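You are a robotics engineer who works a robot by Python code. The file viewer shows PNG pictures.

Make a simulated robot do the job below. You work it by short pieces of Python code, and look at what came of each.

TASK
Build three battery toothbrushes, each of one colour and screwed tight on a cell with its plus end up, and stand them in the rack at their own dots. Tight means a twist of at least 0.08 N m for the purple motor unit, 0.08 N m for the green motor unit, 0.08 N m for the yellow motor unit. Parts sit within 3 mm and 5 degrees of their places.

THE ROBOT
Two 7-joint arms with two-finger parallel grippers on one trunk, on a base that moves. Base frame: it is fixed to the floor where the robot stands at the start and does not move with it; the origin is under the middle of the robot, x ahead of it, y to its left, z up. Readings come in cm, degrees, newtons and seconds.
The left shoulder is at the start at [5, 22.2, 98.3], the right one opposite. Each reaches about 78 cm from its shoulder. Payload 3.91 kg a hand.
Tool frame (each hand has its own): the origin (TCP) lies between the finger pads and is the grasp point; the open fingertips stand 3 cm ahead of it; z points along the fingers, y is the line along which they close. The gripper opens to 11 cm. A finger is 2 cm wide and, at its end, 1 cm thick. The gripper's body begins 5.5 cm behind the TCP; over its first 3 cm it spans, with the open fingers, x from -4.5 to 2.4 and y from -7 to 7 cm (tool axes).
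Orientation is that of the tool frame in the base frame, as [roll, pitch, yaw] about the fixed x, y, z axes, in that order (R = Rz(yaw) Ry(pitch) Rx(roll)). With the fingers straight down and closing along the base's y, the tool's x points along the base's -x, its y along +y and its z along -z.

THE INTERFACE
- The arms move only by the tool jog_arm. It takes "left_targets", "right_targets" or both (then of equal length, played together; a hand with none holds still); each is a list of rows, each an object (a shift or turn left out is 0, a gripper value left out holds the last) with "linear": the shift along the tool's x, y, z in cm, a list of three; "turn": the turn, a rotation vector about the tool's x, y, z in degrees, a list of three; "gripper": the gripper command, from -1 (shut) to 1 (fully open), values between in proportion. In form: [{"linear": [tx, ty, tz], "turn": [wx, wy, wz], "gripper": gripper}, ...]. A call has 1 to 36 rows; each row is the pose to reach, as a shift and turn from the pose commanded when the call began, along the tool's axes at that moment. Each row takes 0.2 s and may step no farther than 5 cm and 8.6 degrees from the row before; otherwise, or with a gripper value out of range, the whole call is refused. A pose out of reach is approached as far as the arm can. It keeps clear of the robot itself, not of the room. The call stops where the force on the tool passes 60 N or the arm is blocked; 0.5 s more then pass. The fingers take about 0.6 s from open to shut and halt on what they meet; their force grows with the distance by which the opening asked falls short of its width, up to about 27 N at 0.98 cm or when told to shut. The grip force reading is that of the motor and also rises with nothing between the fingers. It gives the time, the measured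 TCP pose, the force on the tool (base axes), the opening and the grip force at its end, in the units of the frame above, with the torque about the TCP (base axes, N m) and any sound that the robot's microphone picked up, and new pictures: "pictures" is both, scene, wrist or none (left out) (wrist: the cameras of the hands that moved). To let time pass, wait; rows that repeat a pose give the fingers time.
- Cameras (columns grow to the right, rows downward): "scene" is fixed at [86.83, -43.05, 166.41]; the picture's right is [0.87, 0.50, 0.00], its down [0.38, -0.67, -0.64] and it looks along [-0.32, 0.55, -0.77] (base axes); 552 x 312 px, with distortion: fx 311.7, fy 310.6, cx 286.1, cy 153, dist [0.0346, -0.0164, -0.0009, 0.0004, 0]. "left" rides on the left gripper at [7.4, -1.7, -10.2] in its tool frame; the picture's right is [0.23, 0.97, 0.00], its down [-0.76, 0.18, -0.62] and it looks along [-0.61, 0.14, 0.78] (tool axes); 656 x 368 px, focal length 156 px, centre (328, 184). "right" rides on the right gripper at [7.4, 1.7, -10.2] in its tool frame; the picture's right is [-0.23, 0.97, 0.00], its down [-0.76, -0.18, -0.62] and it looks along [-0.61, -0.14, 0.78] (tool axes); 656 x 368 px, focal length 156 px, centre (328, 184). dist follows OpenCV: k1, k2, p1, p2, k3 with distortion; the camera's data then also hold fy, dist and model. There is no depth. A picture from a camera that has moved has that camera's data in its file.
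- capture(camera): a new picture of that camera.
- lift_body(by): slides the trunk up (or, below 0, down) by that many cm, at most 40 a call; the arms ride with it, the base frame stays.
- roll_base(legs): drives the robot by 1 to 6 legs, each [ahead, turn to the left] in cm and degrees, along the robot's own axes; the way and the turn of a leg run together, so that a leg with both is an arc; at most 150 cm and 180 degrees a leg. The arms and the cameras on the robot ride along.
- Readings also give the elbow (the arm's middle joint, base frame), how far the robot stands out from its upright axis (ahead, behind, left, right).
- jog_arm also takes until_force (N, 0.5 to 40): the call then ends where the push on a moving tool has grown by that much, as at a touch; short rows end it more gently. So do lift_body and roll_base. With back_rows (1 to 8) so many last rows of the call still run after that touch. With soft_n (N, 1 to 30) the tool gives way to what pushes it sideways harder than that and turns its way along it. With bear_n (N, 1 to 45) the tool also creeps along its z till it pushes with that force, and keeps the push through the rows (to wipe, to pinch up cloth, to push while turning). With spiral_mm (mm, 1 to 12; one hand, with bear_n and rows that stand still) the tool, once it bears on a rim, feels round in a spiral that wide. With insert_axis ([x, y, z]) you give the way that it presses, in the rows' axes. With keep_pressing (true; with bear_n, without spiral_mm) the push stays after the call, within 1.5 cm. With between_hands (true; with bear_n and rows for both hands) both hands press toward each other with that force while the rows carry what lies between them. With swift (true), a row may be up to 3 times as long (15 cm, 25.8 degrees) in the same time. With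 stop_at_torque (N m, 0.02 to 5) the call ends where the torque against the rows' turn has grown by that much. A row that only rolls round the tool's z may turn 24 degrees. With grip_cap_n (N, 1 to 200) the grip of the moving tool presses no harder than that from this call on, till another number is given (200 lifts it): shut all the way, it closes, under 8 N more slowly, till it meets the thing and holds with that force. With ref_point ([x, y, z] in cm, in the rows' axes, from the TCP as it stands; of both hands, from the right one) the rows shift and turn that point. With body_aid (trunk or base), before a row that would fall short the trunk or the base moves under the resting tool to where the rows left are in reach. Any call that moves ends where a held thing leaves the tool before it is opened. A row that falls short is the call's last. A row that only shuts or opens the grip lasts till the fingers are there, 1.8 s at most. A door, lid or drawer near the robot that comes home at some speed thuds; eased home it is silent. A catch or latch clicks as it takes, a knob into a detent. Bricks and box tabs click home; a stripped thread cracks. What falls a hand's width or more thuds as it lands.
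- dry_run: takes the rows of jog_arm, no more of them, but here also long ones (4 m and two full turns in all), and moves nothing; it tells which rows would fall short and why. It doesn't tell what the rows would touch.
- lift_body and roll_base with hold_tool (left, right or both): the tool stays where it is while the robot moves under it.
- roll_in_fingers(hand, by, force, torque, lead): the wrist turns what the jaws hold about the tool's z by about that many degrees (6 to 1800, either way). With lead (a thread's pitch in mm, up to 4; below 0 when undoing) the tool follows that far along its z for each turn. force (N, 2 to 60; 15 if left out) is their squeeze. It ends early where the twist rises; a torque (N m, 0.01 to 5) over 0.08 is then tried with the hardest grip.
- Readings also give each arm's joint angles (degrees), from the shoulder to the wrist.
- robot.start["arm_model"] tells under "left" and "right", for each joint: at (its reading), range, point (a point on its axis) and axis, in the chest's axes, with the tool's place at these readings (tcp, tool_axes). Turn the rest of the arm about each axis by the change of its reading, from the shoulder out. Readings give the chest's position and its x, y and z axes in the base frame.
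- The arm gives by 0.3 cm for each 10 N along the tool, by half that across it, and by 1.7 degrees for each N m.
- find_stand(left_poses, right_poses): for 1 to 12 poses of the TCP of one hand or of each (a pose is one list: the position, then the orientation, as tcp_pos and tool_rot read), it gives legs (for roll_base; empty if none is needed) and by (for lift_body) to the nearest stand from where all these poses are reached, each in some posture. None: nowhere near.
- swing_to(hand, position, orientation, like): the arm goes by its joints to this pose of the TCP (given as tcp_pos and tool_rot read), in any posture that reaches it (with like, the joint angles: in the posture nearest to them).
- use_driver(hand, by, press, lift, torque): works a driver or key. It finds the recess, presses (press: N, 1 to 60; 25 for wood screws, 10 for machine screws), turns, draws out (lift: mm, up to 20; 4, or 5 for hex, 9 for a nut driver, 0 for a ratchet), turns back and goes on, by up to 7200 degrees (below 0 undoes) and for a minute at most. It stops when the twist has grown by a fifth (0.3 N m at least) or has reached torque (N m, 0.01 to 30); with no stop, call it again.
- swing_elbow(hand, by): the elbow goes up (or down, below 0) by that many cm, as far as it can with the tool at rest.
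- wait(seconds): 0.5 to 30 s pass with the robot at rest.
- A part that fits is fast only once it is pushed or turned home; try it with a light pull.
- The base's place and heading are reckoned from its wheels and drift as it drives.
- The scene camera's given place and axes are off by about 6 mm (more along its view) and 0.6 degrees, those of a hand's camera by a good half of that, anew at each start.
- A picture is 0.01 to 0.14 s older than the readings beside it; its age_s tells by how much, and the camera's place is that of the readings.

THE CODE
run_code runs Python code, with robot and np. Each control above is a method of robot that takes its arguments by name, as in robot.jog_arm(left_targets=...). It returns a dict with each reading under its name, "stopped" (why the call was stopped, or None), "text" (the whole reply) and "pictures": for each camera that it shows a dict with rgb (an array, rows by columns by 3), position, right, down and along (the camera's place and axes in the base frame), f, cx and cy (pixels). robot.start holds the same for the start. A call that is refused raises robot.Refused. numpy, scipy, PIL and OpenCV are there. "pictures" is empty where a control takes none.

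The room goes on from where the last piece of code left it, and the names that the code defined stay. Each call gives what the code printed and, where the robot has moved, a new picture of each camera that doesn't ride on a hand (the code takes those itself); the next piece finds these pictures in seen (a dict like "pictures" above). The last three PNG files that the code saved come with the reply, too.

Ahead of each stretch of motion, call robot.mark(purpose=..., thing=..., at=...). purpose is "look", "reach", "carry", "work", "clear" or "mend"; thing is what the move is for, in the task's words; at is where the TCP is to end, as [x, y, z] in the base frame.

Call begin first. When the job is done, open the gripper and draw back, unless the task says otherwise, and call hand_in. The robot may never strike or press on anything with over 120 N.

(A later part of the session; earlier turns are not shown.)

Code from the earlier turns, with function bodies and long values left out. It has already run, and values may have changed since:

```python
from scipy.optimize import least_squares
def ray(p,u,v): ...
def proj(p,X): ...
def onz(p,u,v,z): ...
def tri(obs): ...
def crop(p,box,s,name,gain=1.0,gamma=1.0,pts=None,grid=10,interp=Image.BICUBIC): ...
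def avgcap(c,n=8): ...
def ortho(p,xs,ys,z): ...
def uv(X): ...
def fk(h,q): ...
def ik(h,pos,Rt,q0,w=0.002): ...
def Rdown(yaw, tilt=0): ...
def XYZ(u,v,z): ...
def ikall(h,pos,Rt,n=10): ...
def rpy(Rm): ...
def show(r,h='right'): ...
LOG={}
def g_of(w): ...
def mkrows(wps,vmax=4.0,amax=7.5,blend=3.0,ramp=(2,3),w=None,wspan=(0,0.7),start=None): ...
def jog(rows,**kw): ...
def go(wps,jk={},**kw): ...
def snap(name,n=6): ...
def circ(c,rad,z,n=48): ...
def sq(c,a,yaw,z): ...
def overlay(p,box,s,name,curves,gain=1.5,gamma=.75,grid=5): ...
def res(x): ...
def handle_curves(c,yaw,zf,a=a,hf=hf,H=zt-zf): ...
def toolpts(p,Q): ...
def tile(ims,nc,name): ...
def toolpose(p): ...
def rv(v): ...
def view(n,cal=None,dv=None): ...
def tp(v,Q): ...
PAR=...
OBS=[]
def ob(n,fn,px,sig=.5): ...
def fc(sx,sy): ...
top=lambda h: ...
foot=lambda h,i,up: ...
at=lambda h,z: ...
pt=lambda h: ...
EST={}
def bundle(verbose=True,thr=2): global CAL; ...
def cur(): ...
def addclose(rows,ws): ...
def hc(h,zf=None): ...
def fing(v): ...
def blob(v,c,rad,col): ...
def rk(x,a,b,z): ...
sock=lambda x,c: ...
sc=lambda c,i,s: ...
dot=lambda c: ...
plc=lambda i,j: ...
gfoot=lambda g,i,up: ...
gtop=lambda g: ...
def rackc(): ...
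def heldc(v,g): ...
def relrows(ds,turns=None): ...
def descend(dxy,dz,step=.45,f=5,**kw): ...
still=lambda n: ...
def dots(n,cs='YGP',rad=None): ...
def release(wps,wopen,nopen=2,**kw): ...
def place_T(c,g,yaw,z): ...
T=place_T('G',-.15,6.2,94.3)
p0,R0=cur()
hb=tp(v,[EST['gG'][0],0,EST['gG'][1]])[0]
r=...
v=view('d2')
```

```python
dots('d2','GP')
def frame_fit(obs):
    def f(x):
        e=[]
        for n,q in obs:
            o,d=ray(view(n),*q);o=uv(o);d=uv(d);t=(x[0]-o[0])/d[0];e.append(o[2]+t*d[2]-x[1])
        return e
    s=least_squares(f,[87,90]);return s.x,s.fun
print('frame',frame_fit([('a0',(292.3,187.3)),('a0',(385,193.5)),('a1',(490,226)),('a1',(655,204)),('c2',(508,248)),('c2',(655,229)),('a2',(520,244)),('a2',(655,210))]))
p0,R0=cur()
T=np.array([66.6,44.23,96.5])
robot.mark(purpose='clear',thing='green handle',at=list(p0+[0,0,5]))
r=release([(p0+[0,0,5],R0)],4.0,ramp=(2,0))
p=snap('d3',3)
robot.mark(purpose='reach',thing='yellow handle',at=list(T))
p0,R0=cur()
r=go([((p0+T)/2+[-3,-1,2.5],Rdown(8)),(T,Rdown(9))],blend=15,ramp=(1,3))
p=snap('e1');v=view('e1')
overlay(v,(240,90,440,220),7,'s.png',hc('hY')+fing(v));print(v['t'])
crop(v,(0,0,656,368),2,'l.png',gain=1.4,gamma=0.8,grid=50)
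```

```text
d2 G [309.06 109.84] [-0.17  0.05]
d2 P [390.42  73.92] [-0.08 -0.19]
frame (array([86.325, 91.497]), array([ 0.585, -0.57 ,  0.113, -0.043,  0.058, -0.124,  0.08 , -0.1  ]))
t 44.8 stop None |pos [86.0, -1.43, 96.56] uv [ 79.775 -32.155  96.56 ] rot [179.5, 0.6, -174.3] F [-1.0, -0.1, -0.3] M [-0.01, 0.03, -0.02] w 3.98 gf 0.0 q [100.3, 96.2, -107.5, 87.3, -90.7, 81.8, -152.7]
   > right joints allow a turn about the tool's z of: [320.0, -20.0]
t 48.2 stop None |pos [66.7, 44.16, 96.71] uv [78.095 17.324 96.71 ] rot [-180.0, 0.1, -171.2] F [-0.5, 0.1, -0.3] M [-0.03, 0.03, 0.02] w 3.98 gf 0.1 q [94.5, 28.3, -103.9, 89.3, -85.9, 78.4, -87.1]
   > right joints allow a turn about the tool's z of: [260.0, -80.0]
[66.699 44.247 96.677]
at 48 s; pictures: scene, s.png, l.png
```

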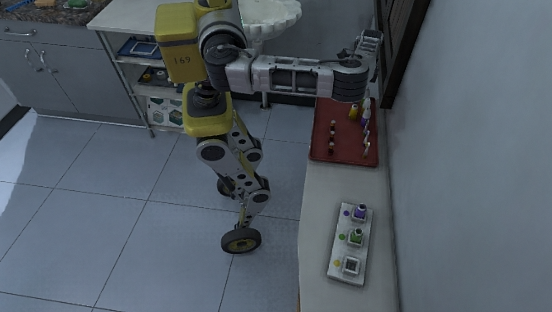

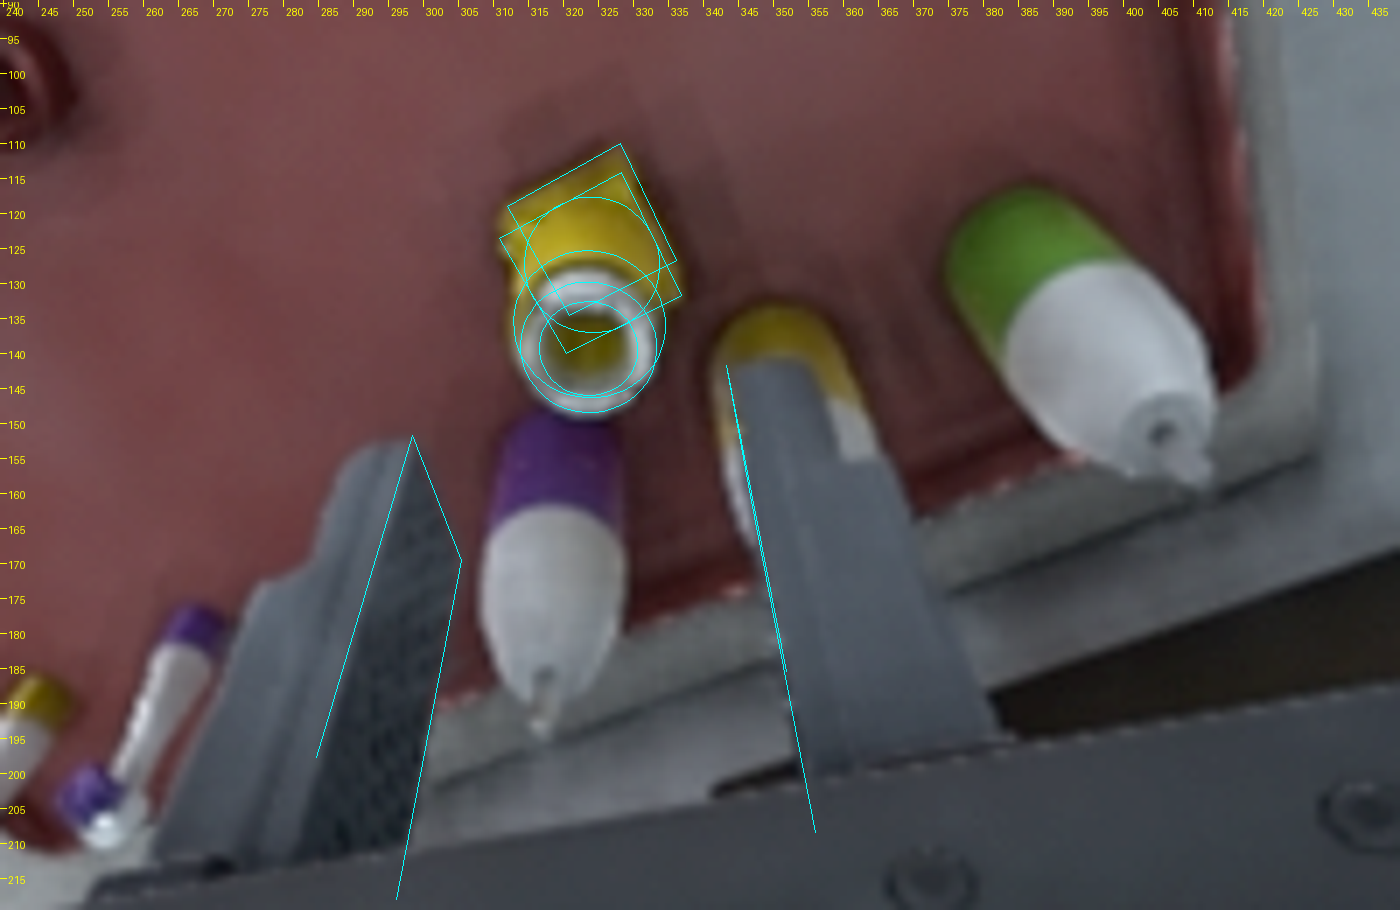

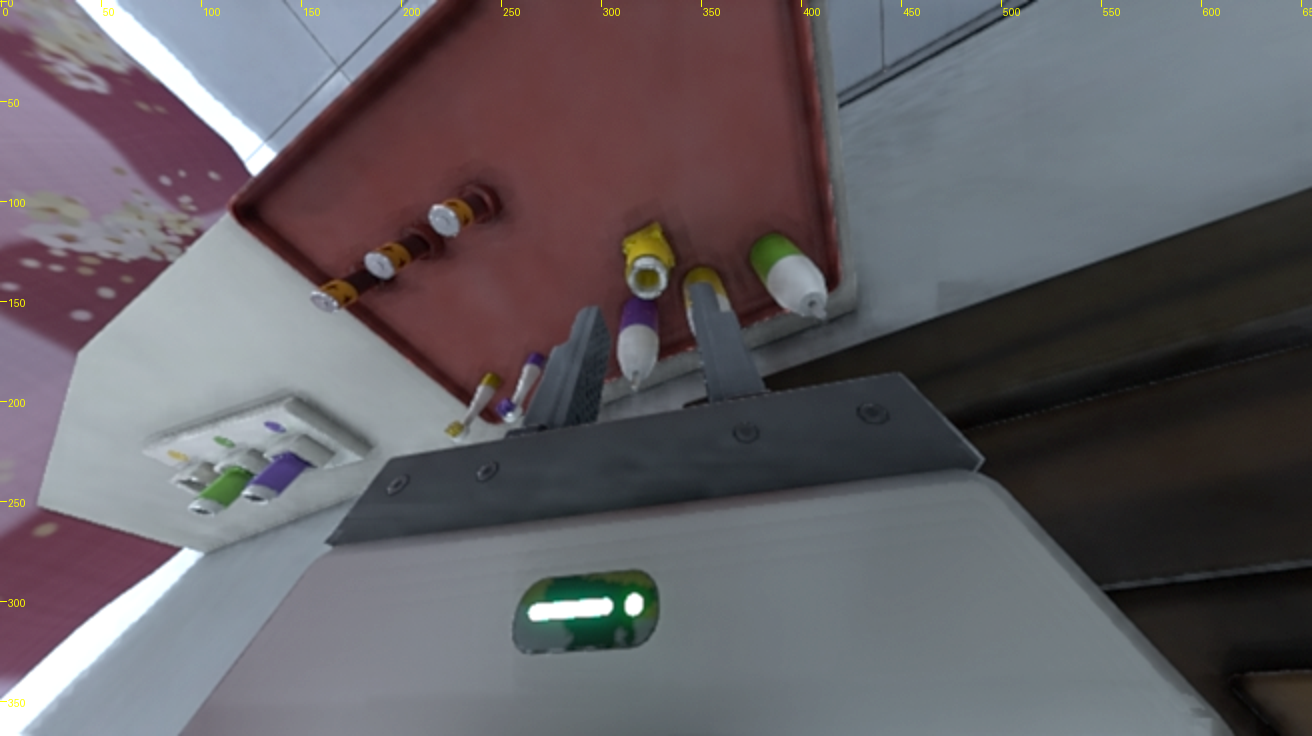

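```python
def frame_fit(obs):
    def f(x):
        e=[]
        for n,q in obs:
            v=view(n);a=proj(v,[XYZ(x[0]+x[2]*(s-20),s,x[1]) for s in (15,25)]);d=a[1]-a[0];d/=np.linalg.norm(d)
            w=np.array(q)-a[0];e.append(d[0]*w[1]-d[1]*w[0])
        return e
    s=least_squares(f,[87,90,0]);return s.x,s.fun
print('frame',frame_fit([('a0',(292.3,187.3)),('a0',(385,193.5)),('a1',(490,226)),('a1',(655,204)),('c2',(508,248)),('c2',(655,229)),('a2',(520,244)),('a2',(655,210)),('e1',(341,202.5)),('e1',(382,187.7)),('e1',(655,94))]))
X,e=tri([(view('a0'),292.3,187.3),(view('e1'),341,202.5)]);print(uv(X),e)
X,e=tri([(view('a2'),574,231),(view('e1'),410.5,157)]);print('green tip',X,uv(X),e)
X,e=tri([(view('a2'),557,220),(view('e1'),405.7,151.3)]);print('green nose',X,uv(X),e)
crop(LOG['e1'],(205,90,260,125),14,'s.png',gain=1.5,gamma=.8,grid=5)
crop(LOG['e1'],(150,105,230,160),14,'r.png',gain=1.5,gamma=.8,grid=5)
crop(LOG['c2'],(90,135,240,210),9,'l.png',gain=1.5,gamma=.8,grid=5)
```

```text
frame (array([86.489, 91.521, -0.017]), array([ 0.616, -0.538,  0.602,  0.992,  0.834, -0.064,  0.132, -1.237,  0.251, -0.427, -0.355]))
[86.885 15.82  91.336] [array([-0.1, -0.2]), array([0.4, 0.4])]
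green tip [67.707 52.704 93.124] [82.097 24.939 93.124] [array([-0.6,  0.3]), array([ 0.3, -0.4])]
green nose [67.765 52.726 91.866] [82.16  24.939 91.866] [array([-0.2,  0.1]), array([ 0.1, -0.2])]
at 48 s; pictures: s.png, r.png, l.png
```

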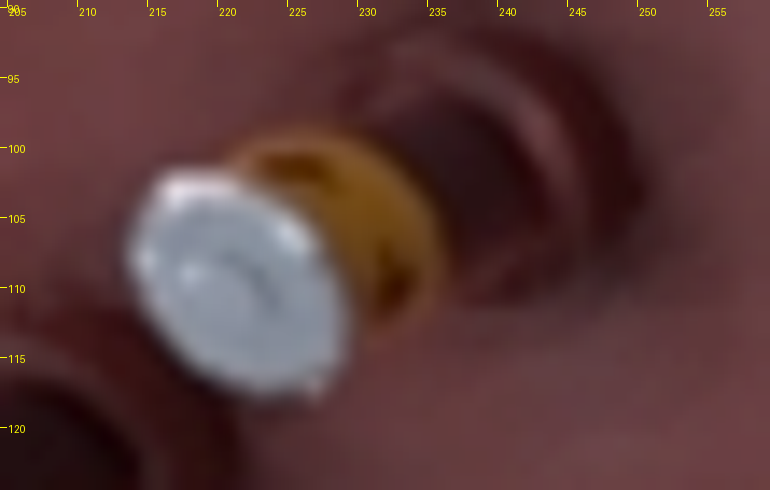

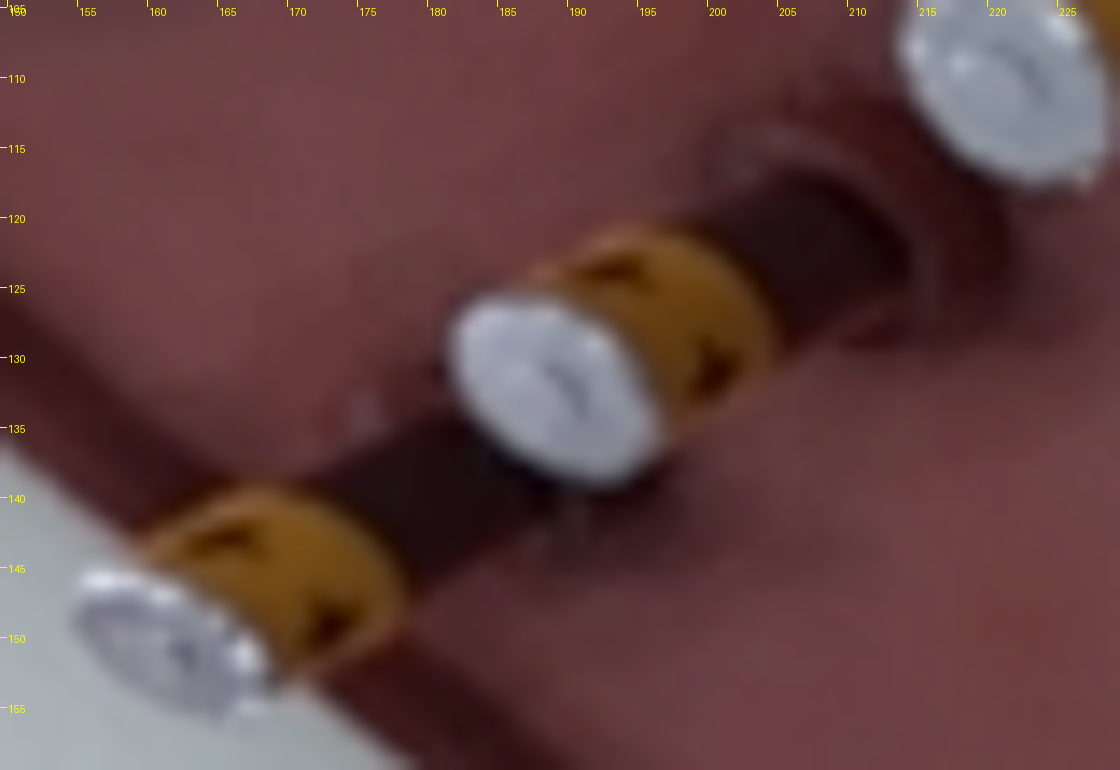

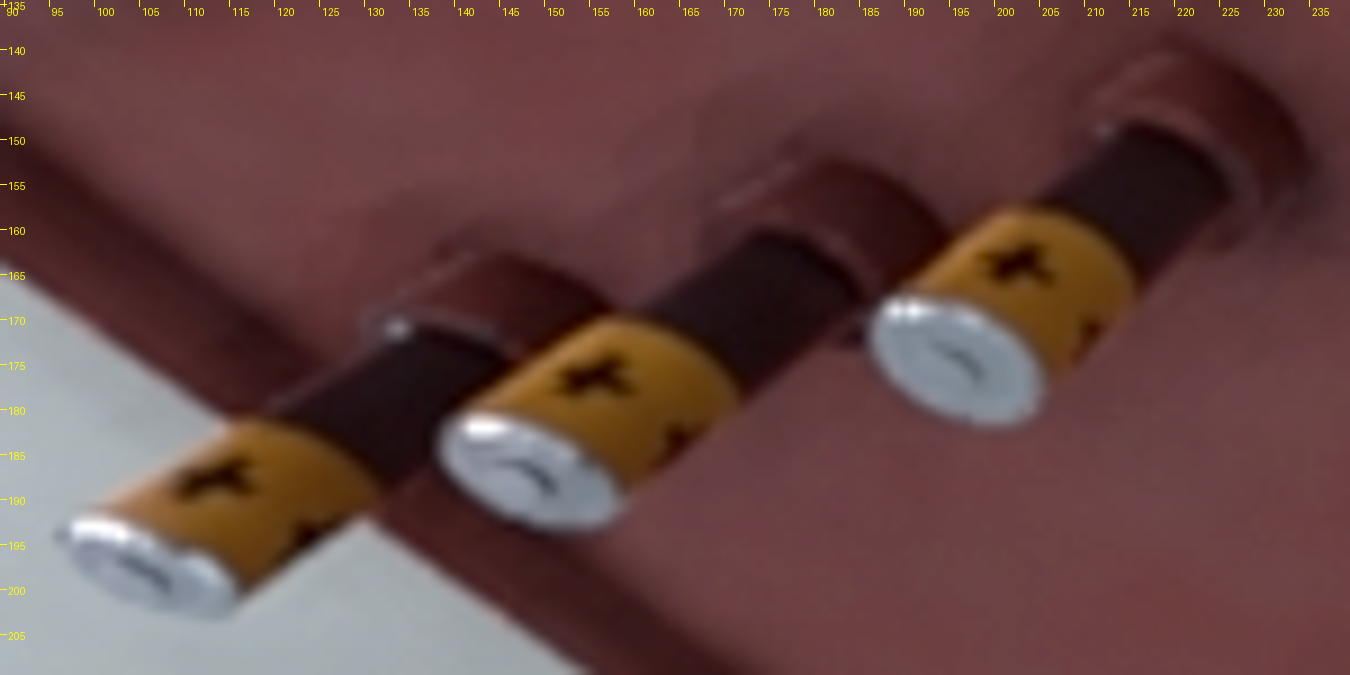

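```python
ob('e1',top('hY'),(323.6,139.4),.35)
OBS[:]=[o for o in OBS if not(o[0]=='c2' and o[2][0]<200)]
for n,h,q in [('c2','c1',(195.8,174.9)),('c2','c2',(148.3,187.3)),('c2','c3',(106,197.6)),('e1','c1',(221.4,110)),('e1','c2',(189,132.3)),('e1','c3',(161.7,150.6))]: ob(n,at(h,'zc'),q,.4)
T=np.array([66.6,44.23,90.35])
robot.mark(purpose='reach',thing='yellow handle',at=list(T))
r=jog(addclose(mkrows([(T,Rdown(9))],vmax=3),[2.6,0]))
p=snap('e2');v=view('e2');print(v['t'],rpy(v['R']))
overlay(v,(280,120,380,220),12,'s.png',hc('hY')+fing(v))
crop(v,(0,0,656,368),2,'l.png',gain=1.4,gamma=0.8,grid=50)
```

```text
t 50.4 stop None |pos [66.54, 44.35, 90.4] uv [78.014 17.558 90.4  ] rot [179.7, -0.1, -170.8] F [0.1, 0.1, -0.3] M [0.02, 0.01, 0.04] w 2.33 gf 26.7 q [87.8, 27.0, -106.5, 86.7, -91.0, 72.1, -87.5]
   > right joints allow a turn about the tool's z of: [260.0, -80.0]
[66.606 44.374 90.416] [ 179.728   -0.093 -170.765]
at 50 s; pictures: scene, s.png, l.png
```

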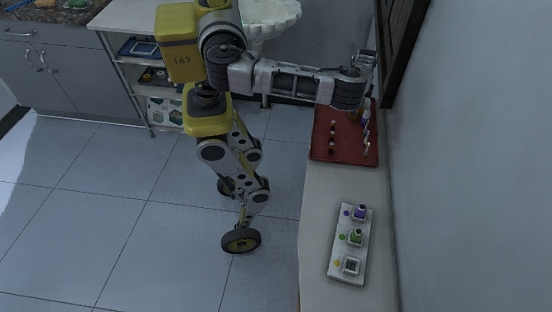

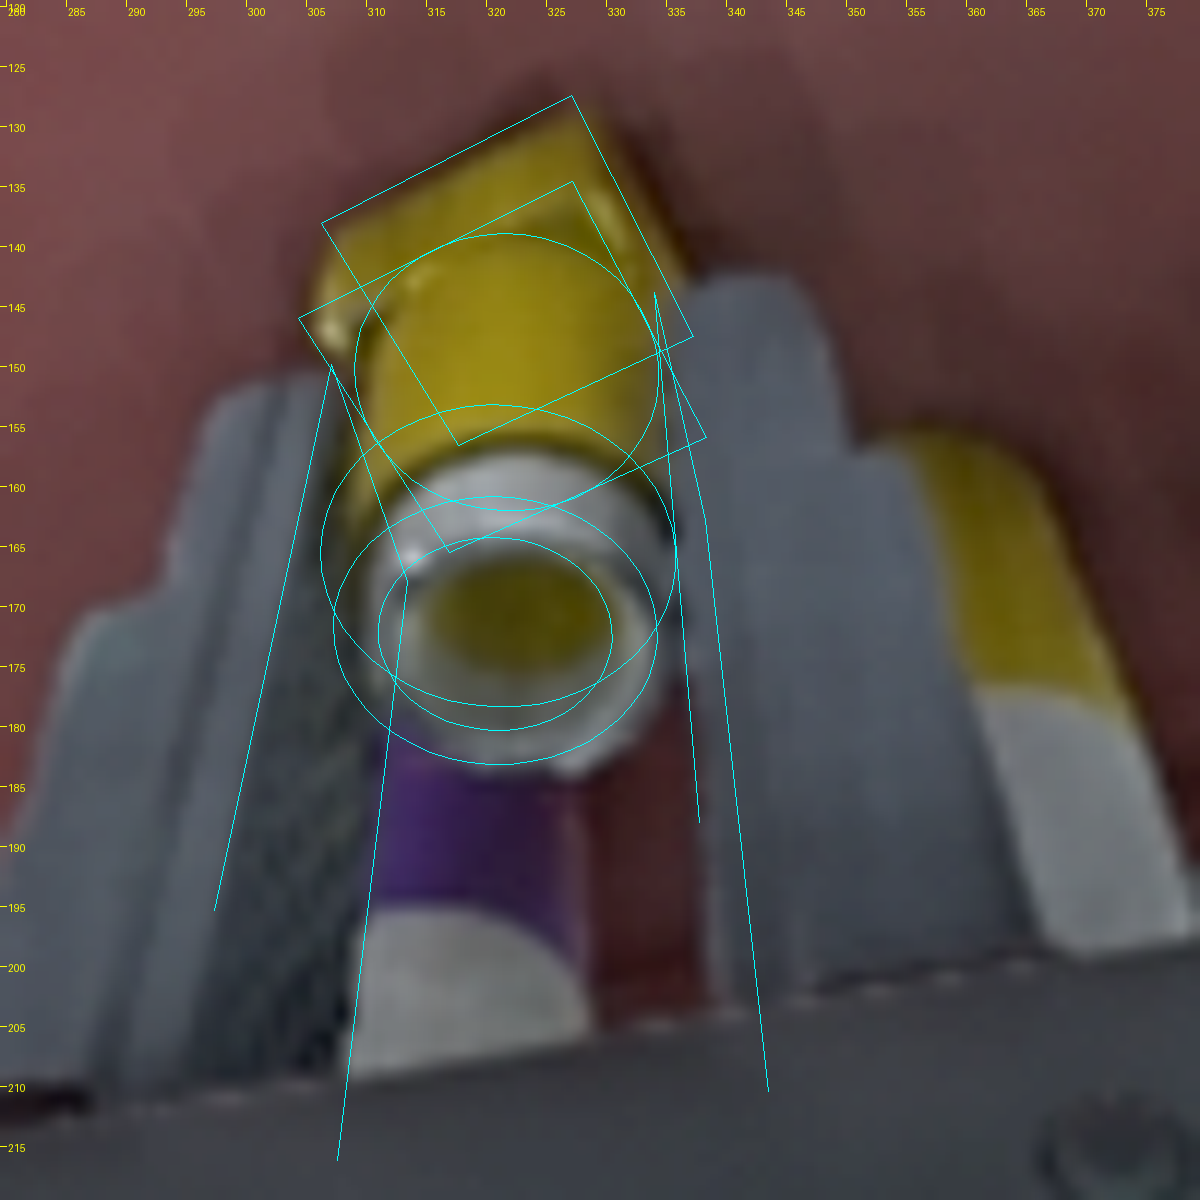

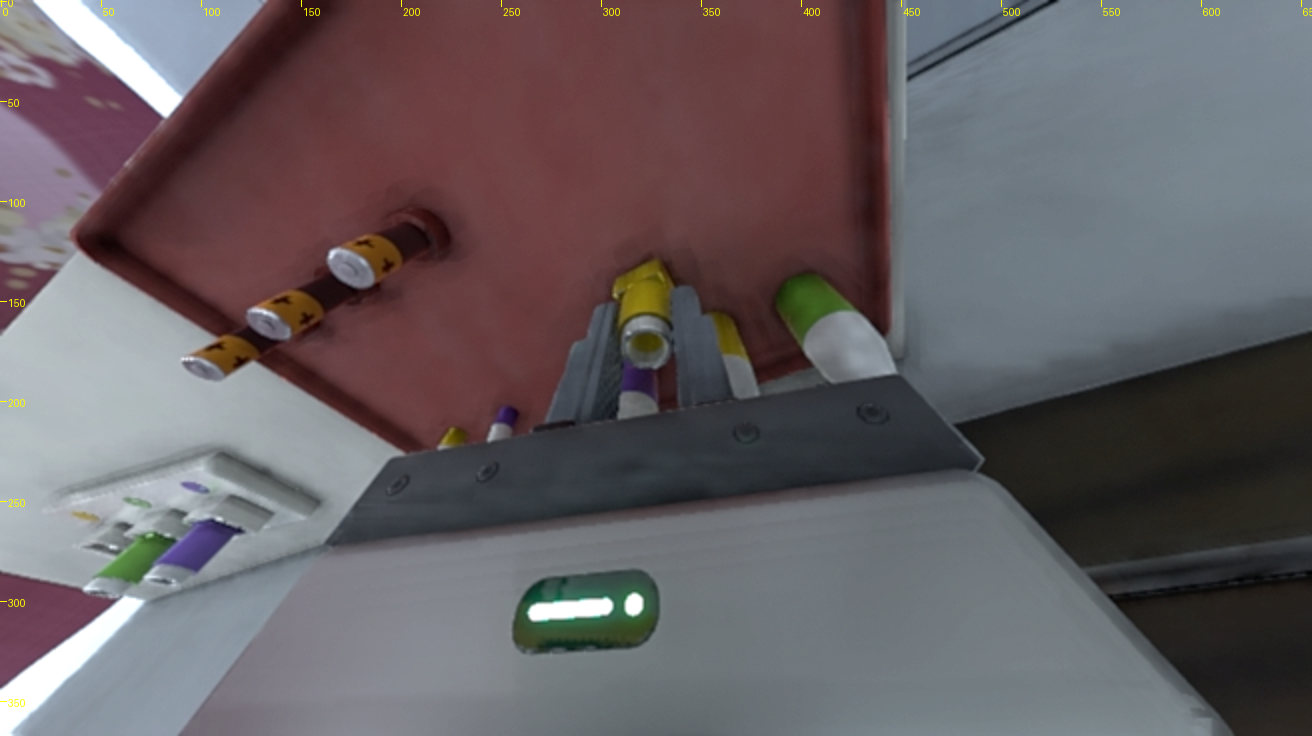

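```python
PAR['gY']=(np.array([-.05,6.03,13.]),None)
ob('e2',gtop('gY'),(322.7,173),.4)
T=place_T('Y',-.05,.8,94.1)-[.05,0,0];p0,R0=cur()
robot.mark(purpose='carry',thing='yellow handle',at=list(T))
r=go([(p0+[0,0,9.5],R0),(T+[-2.5,0,5.7],Rdown(.8)),(T+[0,0,2],Rdown(.8)),(T,Rdown(.8))],blend=3.5)
p=snap('f1');v=view('f1');print(v['t'],rpy(v['R']))
dots('f1')
crop(v,(295,110,350,165),18,'r.png',gain=1.6,gamma=.9,grid=5)
EST['gY']=PAR['gY'][0]
overlay(v,(285,60,505,200),6,'s.png',rackc()+heldc(v,'gY'),gain=1.3,gamma=1)
```

```text
t 54.9 stop None |pos [87.61, -8.72, 93.98] uv [ 78.666 -39.537  93.98 ] rot [179.9, 0.0, -179.2] F [0.8, -0.4, 0.2] M [0.02, 0.01, -0.01] w 2.34 gf 27.2 q [96.8, 97.4, -108.8, 74.7, -87.5, 78.1, -162.0]
   > right joints allow a turn about the tool's z of: [330.0, -10.0]
[87.598 -8.681 94.036] [ 179.868   -0.015 -179.184]
f1 Y [309.65 107.67] [-0.47  0.6 ]
f1 G [378.4   69.09] [-0.49  0.43]
Traceback (most recent call last):
  File "code36", line 8, in <module>
    dots('f1')
    ~~~~^^^^^^
  File "code29", line 6, in dots
    b=blob(v,q,rr,0);b=blob(v,b,rr,0);print(n,c,b.round(2),(b-q).round(2));ob(n,dot(c),b,.25)
  File "code21", line 7, in blob
    sat=s.max(2)-s.min(2);m=np.clip((sat-np.median(sat[0]))/(np.percentile(sat,90)-np.median(sat[0]))*2-.5,0,1)
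                                                   ~~~^^^
IndexError: index 0 is out of bounds for axis 0 with size 0
at 55 s; pictures: scene
```

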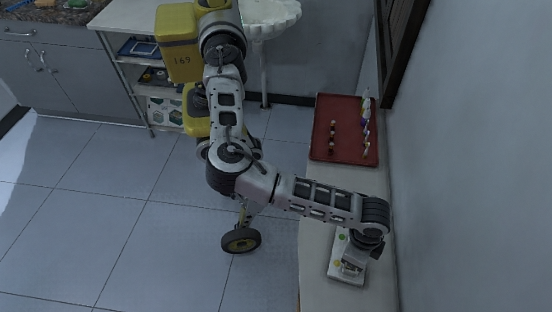

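```python
crop(v,(295,110,350,165),18,'r.png',gain=1.6,gamma=.9,grid=5)
bundle(verbose=['cal','rack','gY','v_f1','c1','c2','c3','zc','zf'])
v=view('f1');hb=tp(v,[EST['gY'][0],0,EST['gY'][1]])[0];print('foot',hb,'socket',sock(EST,'Y'))
EST['gY']=np.array([-.05,6.03,13.])
overlay(v,(285,40,555,200),5,'s.png',rackc()+heldc(v,'gY'),gain=1.3,gamma=1)
overlay(v,(295,110,350,165),18,'l.png',rackc()+heldc(v,'gY'),gain=1.6,gamma=.9)
```

```text
cal [-0.61  0.36  0.43 -0.13  0.    0.26] +- [0.06 0.03 0.1  0.14 0.09 0.08]
zf [84.41] +- [0.14]
c1 [62.89 33.94] +- [0.07 0.04]
c2 [64.83 29.15] +- [0.07 0.05]
c3 [66.72 24.37] +- [0.08 0.07]
zc [89.18] +- [0.12]
rack [85.95 -1.31 13.85] +- [0.06 0.03 0.1 ]
gY [-0.03  6.01 13.  ] +- [  0.12   0.2  100.  ]
v_f1 [-0.02  0.03 -0.02  0.01  0.   -0.01] +- [0.04 0.04 0.05 0.08 0.08 0.08]
rms 0.62 [('a1', (144.0, 229.0), [-3.2, 0.3])]
foot [87.607 -8.639 88.008] socket [87.743 -8.596 87.488]
at 55 s; pictures: r.png, s.png, l.png
```

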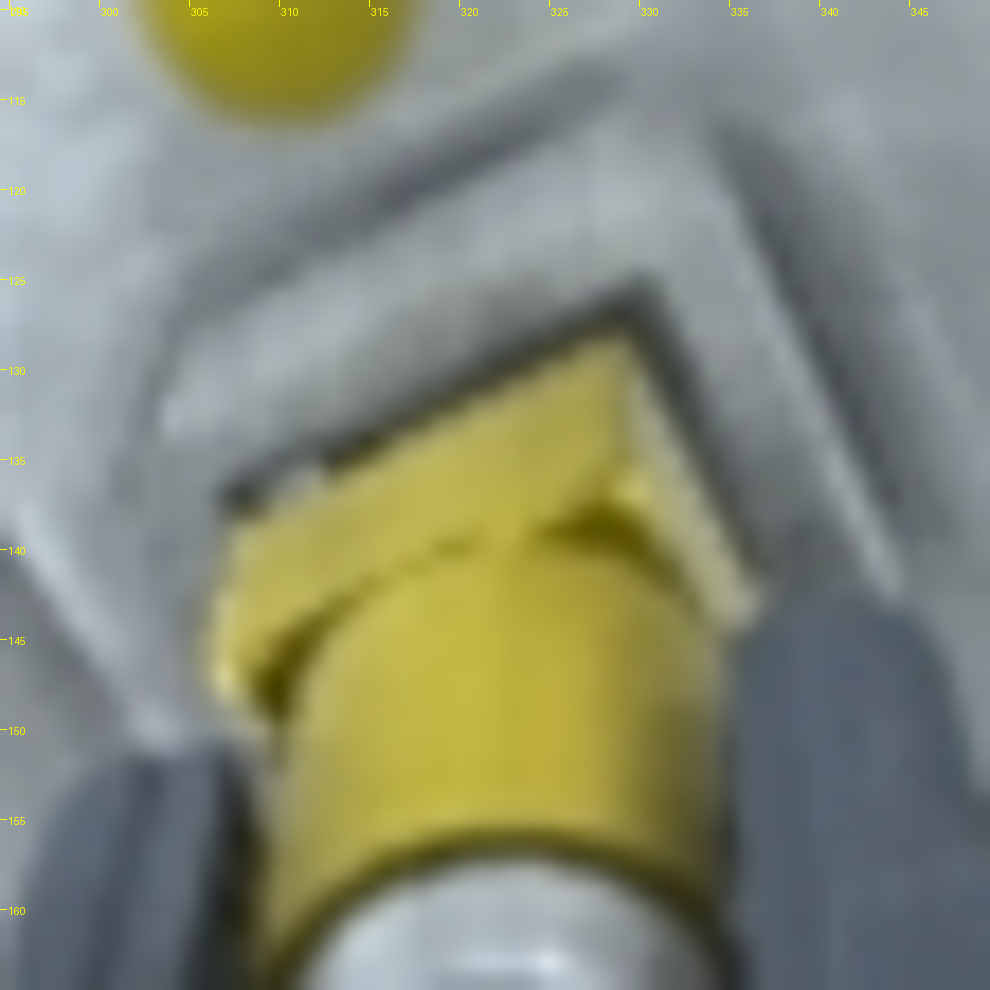

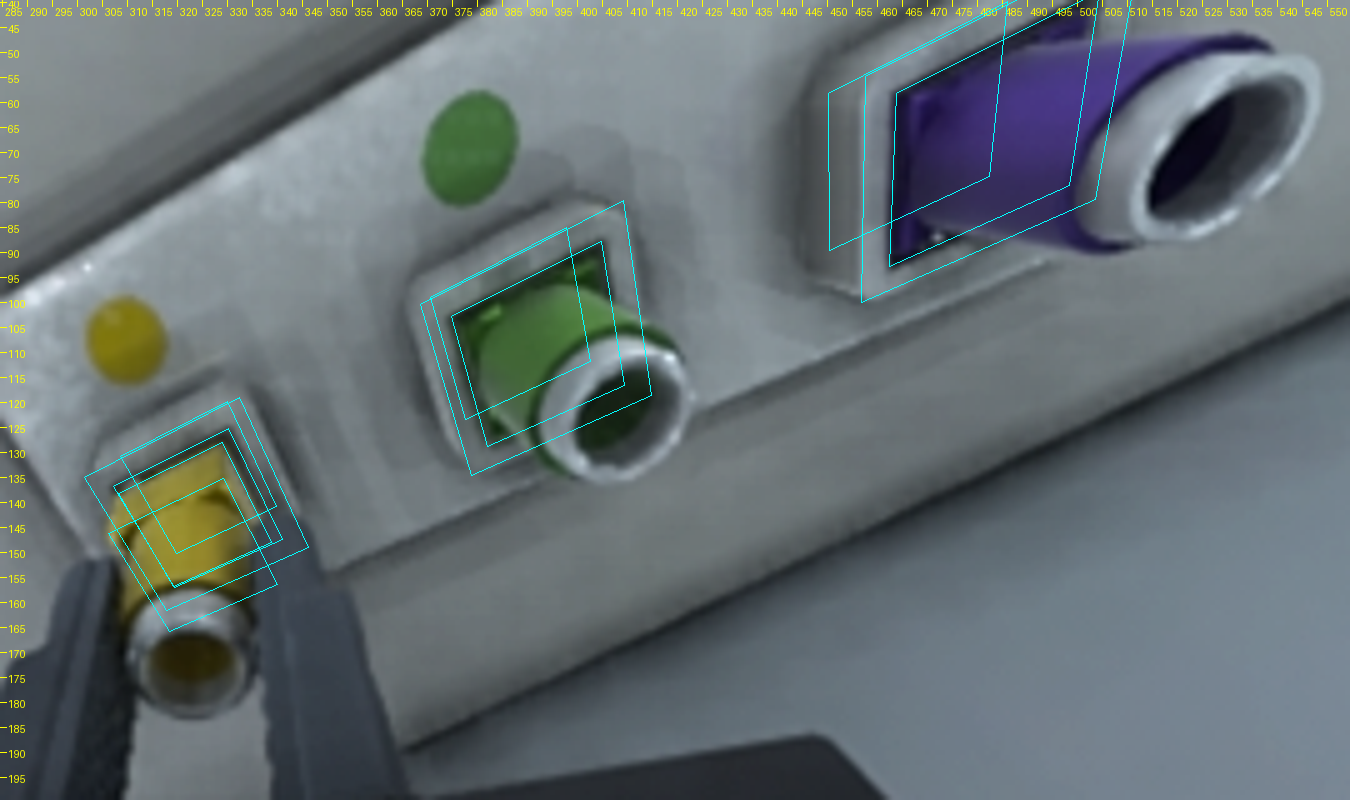

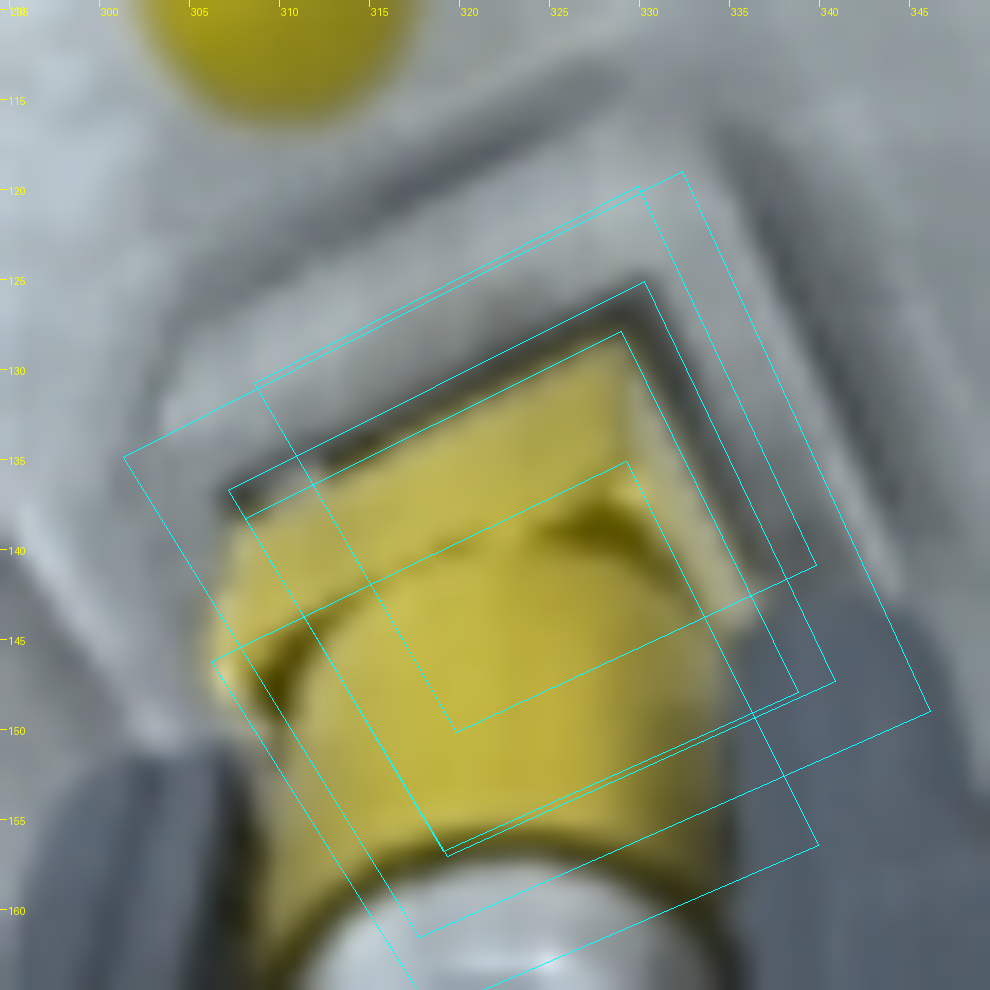

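```python
robot.mark(purpose='carry',thing='yellow handle',at=[87.7,-8.6,91.7])
r=descend((.11,.04),2.7,f=7)
if r['right_tcp_pos'][2]>92.1: r=jog(still(3),bear_n=10,spiral_mm=3)
p=snap('f2');v=view('f2');overlay(v,(285,40,555,210),5,'s.png',rackc(),gain=1.3,gamma=1);print(v['t'],rpy(v['R']))
```

```text
t 57.1 stop stopped in row 6 (right hand): the force on the tool changed by as much as was asked; the commanded pose now lies on the row's line, as far along as the tool got |pos [87.69, -8.53, 91.78] uv [ 78.809 -39.389  91.78 ] rot [179.9, 0.1, -179.2] F [0.9, 0.9, 0.2] M [0.0, 0.01, -0.02] w 2.34 gf 26.9 q [94.2, 95.8, -111.6, 73.2, -85.1, 73.0, -162.5]
   > right joints allow a turn about the tool's z of: [330.0, -10.0]
   > stopped in row 6 (right hand): the force on the tool changed by as much as was asked; the commanded pose now lies on the row's line, as far along as the tool got
[87.654 -8.624 91.797] [ 179.927    0.073 -179.24 ]
at 57 s; pictures: scene, s.png
```

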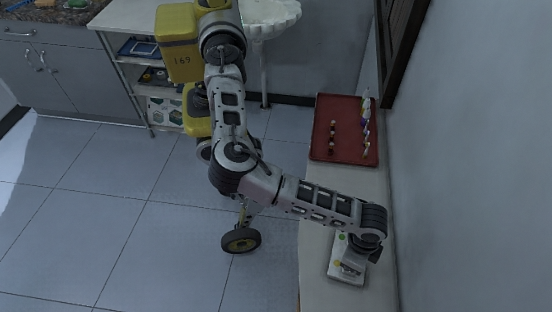

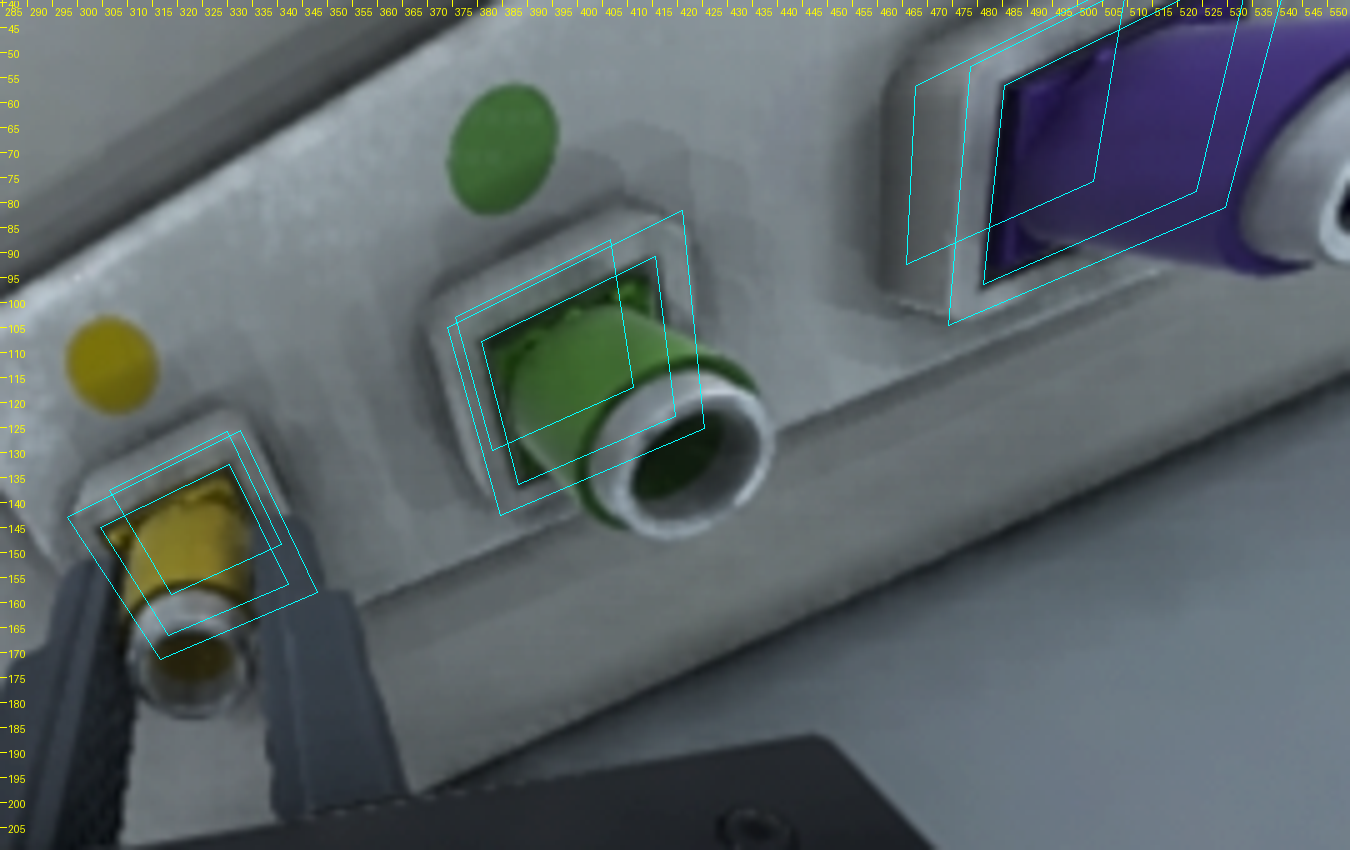

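```python
dots('f2','YG')
p0,R0=cur()
robot.mark(purpose='clear',thing='yellow handle',at=list(p0+[0,0,4.5]))
r=release([(p0+[0,0,4.5],R0)],3.6,ramp=(2,0))
p=snap('f3',4)
T=np.r_[EST['c3'],93.6]
robot.mark(purpose='reach',thing='cell',at=list(T))
p0,R0=cur()
r=go([((p0+T)/2+[-2,-1,3.5],Rdown(2)),(T+[0,0,2],Rdown(3)),(T,Rdown(3))],blend=8,ramp=(1,3),w=3.0)
p=snap('g1');v=view('g1');print(v['t'],rpy(v['R']))
def cellc(c,zt,rad=.71,L=4.8): return [circ(c,rad,zt),circ(c,rad,zt-L)]
overlay(v,(280,100,420,200),9,'s.png',sum([cellc(EST[c],EST['zc'][0]) for c in['c1','c2','c3']],[])+fing(v))
def necks(cs='PGY'):
    x=EST;z=x['zp'][0]+x['Hh'][0];return sum([[circ(sock(x,c),.78,z),circ(sock(x,c),1.02,z)] for c in cs],[])
overlay(view('f3'),(295,50,525,170),6,'r.png',necks(),gain=1.3,gamma=1)
overlay(view('f1'),(375,40,555,150),8,'l.png',necks(),gain=1.3,gamma=1)
```

```text
f2 Y [306.78 112.52] [-0.52  0.13]
f2 G [385.01  69.12] [-0.04 -0.29]
t 58.7 stop None |pos [87.74, -8.63, 96.22] uv [ 78.82 -39.5   96.22] rot [179.9, 0.1, -179.2] F [-0.1, 0.1, 0.4] M [0.0, 0.0, -0.01] w 3.67 gf 0.0 q [96.4, 98.1, -103.8, 75.5, -88.9, 82.4, -161.7]
   > right joints allow a turn about the tool's z of: [330.0, -10.0]
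t 62.4 stop None |pos [66.65, 24.33, 93.49] uv [70.942 -1.171 93.49 ] rot [-179.9, 0.2, -177.0] F [-0.6, -0.8, 0.7] M [-0.02, -0.01, -0.01] w 2.98 gf 0.1 q [90.3, 67.2, -106.4, 124.7, -99.5, 76.9, -82.9]
   > right joints allow a turn about the tool's z of: [250.0, -90.0]
[66.684 24.362 93.491] [-179.864    0.206 -176.926]
at 62 s; pictures: scene, s.png, r.png, l.png
```

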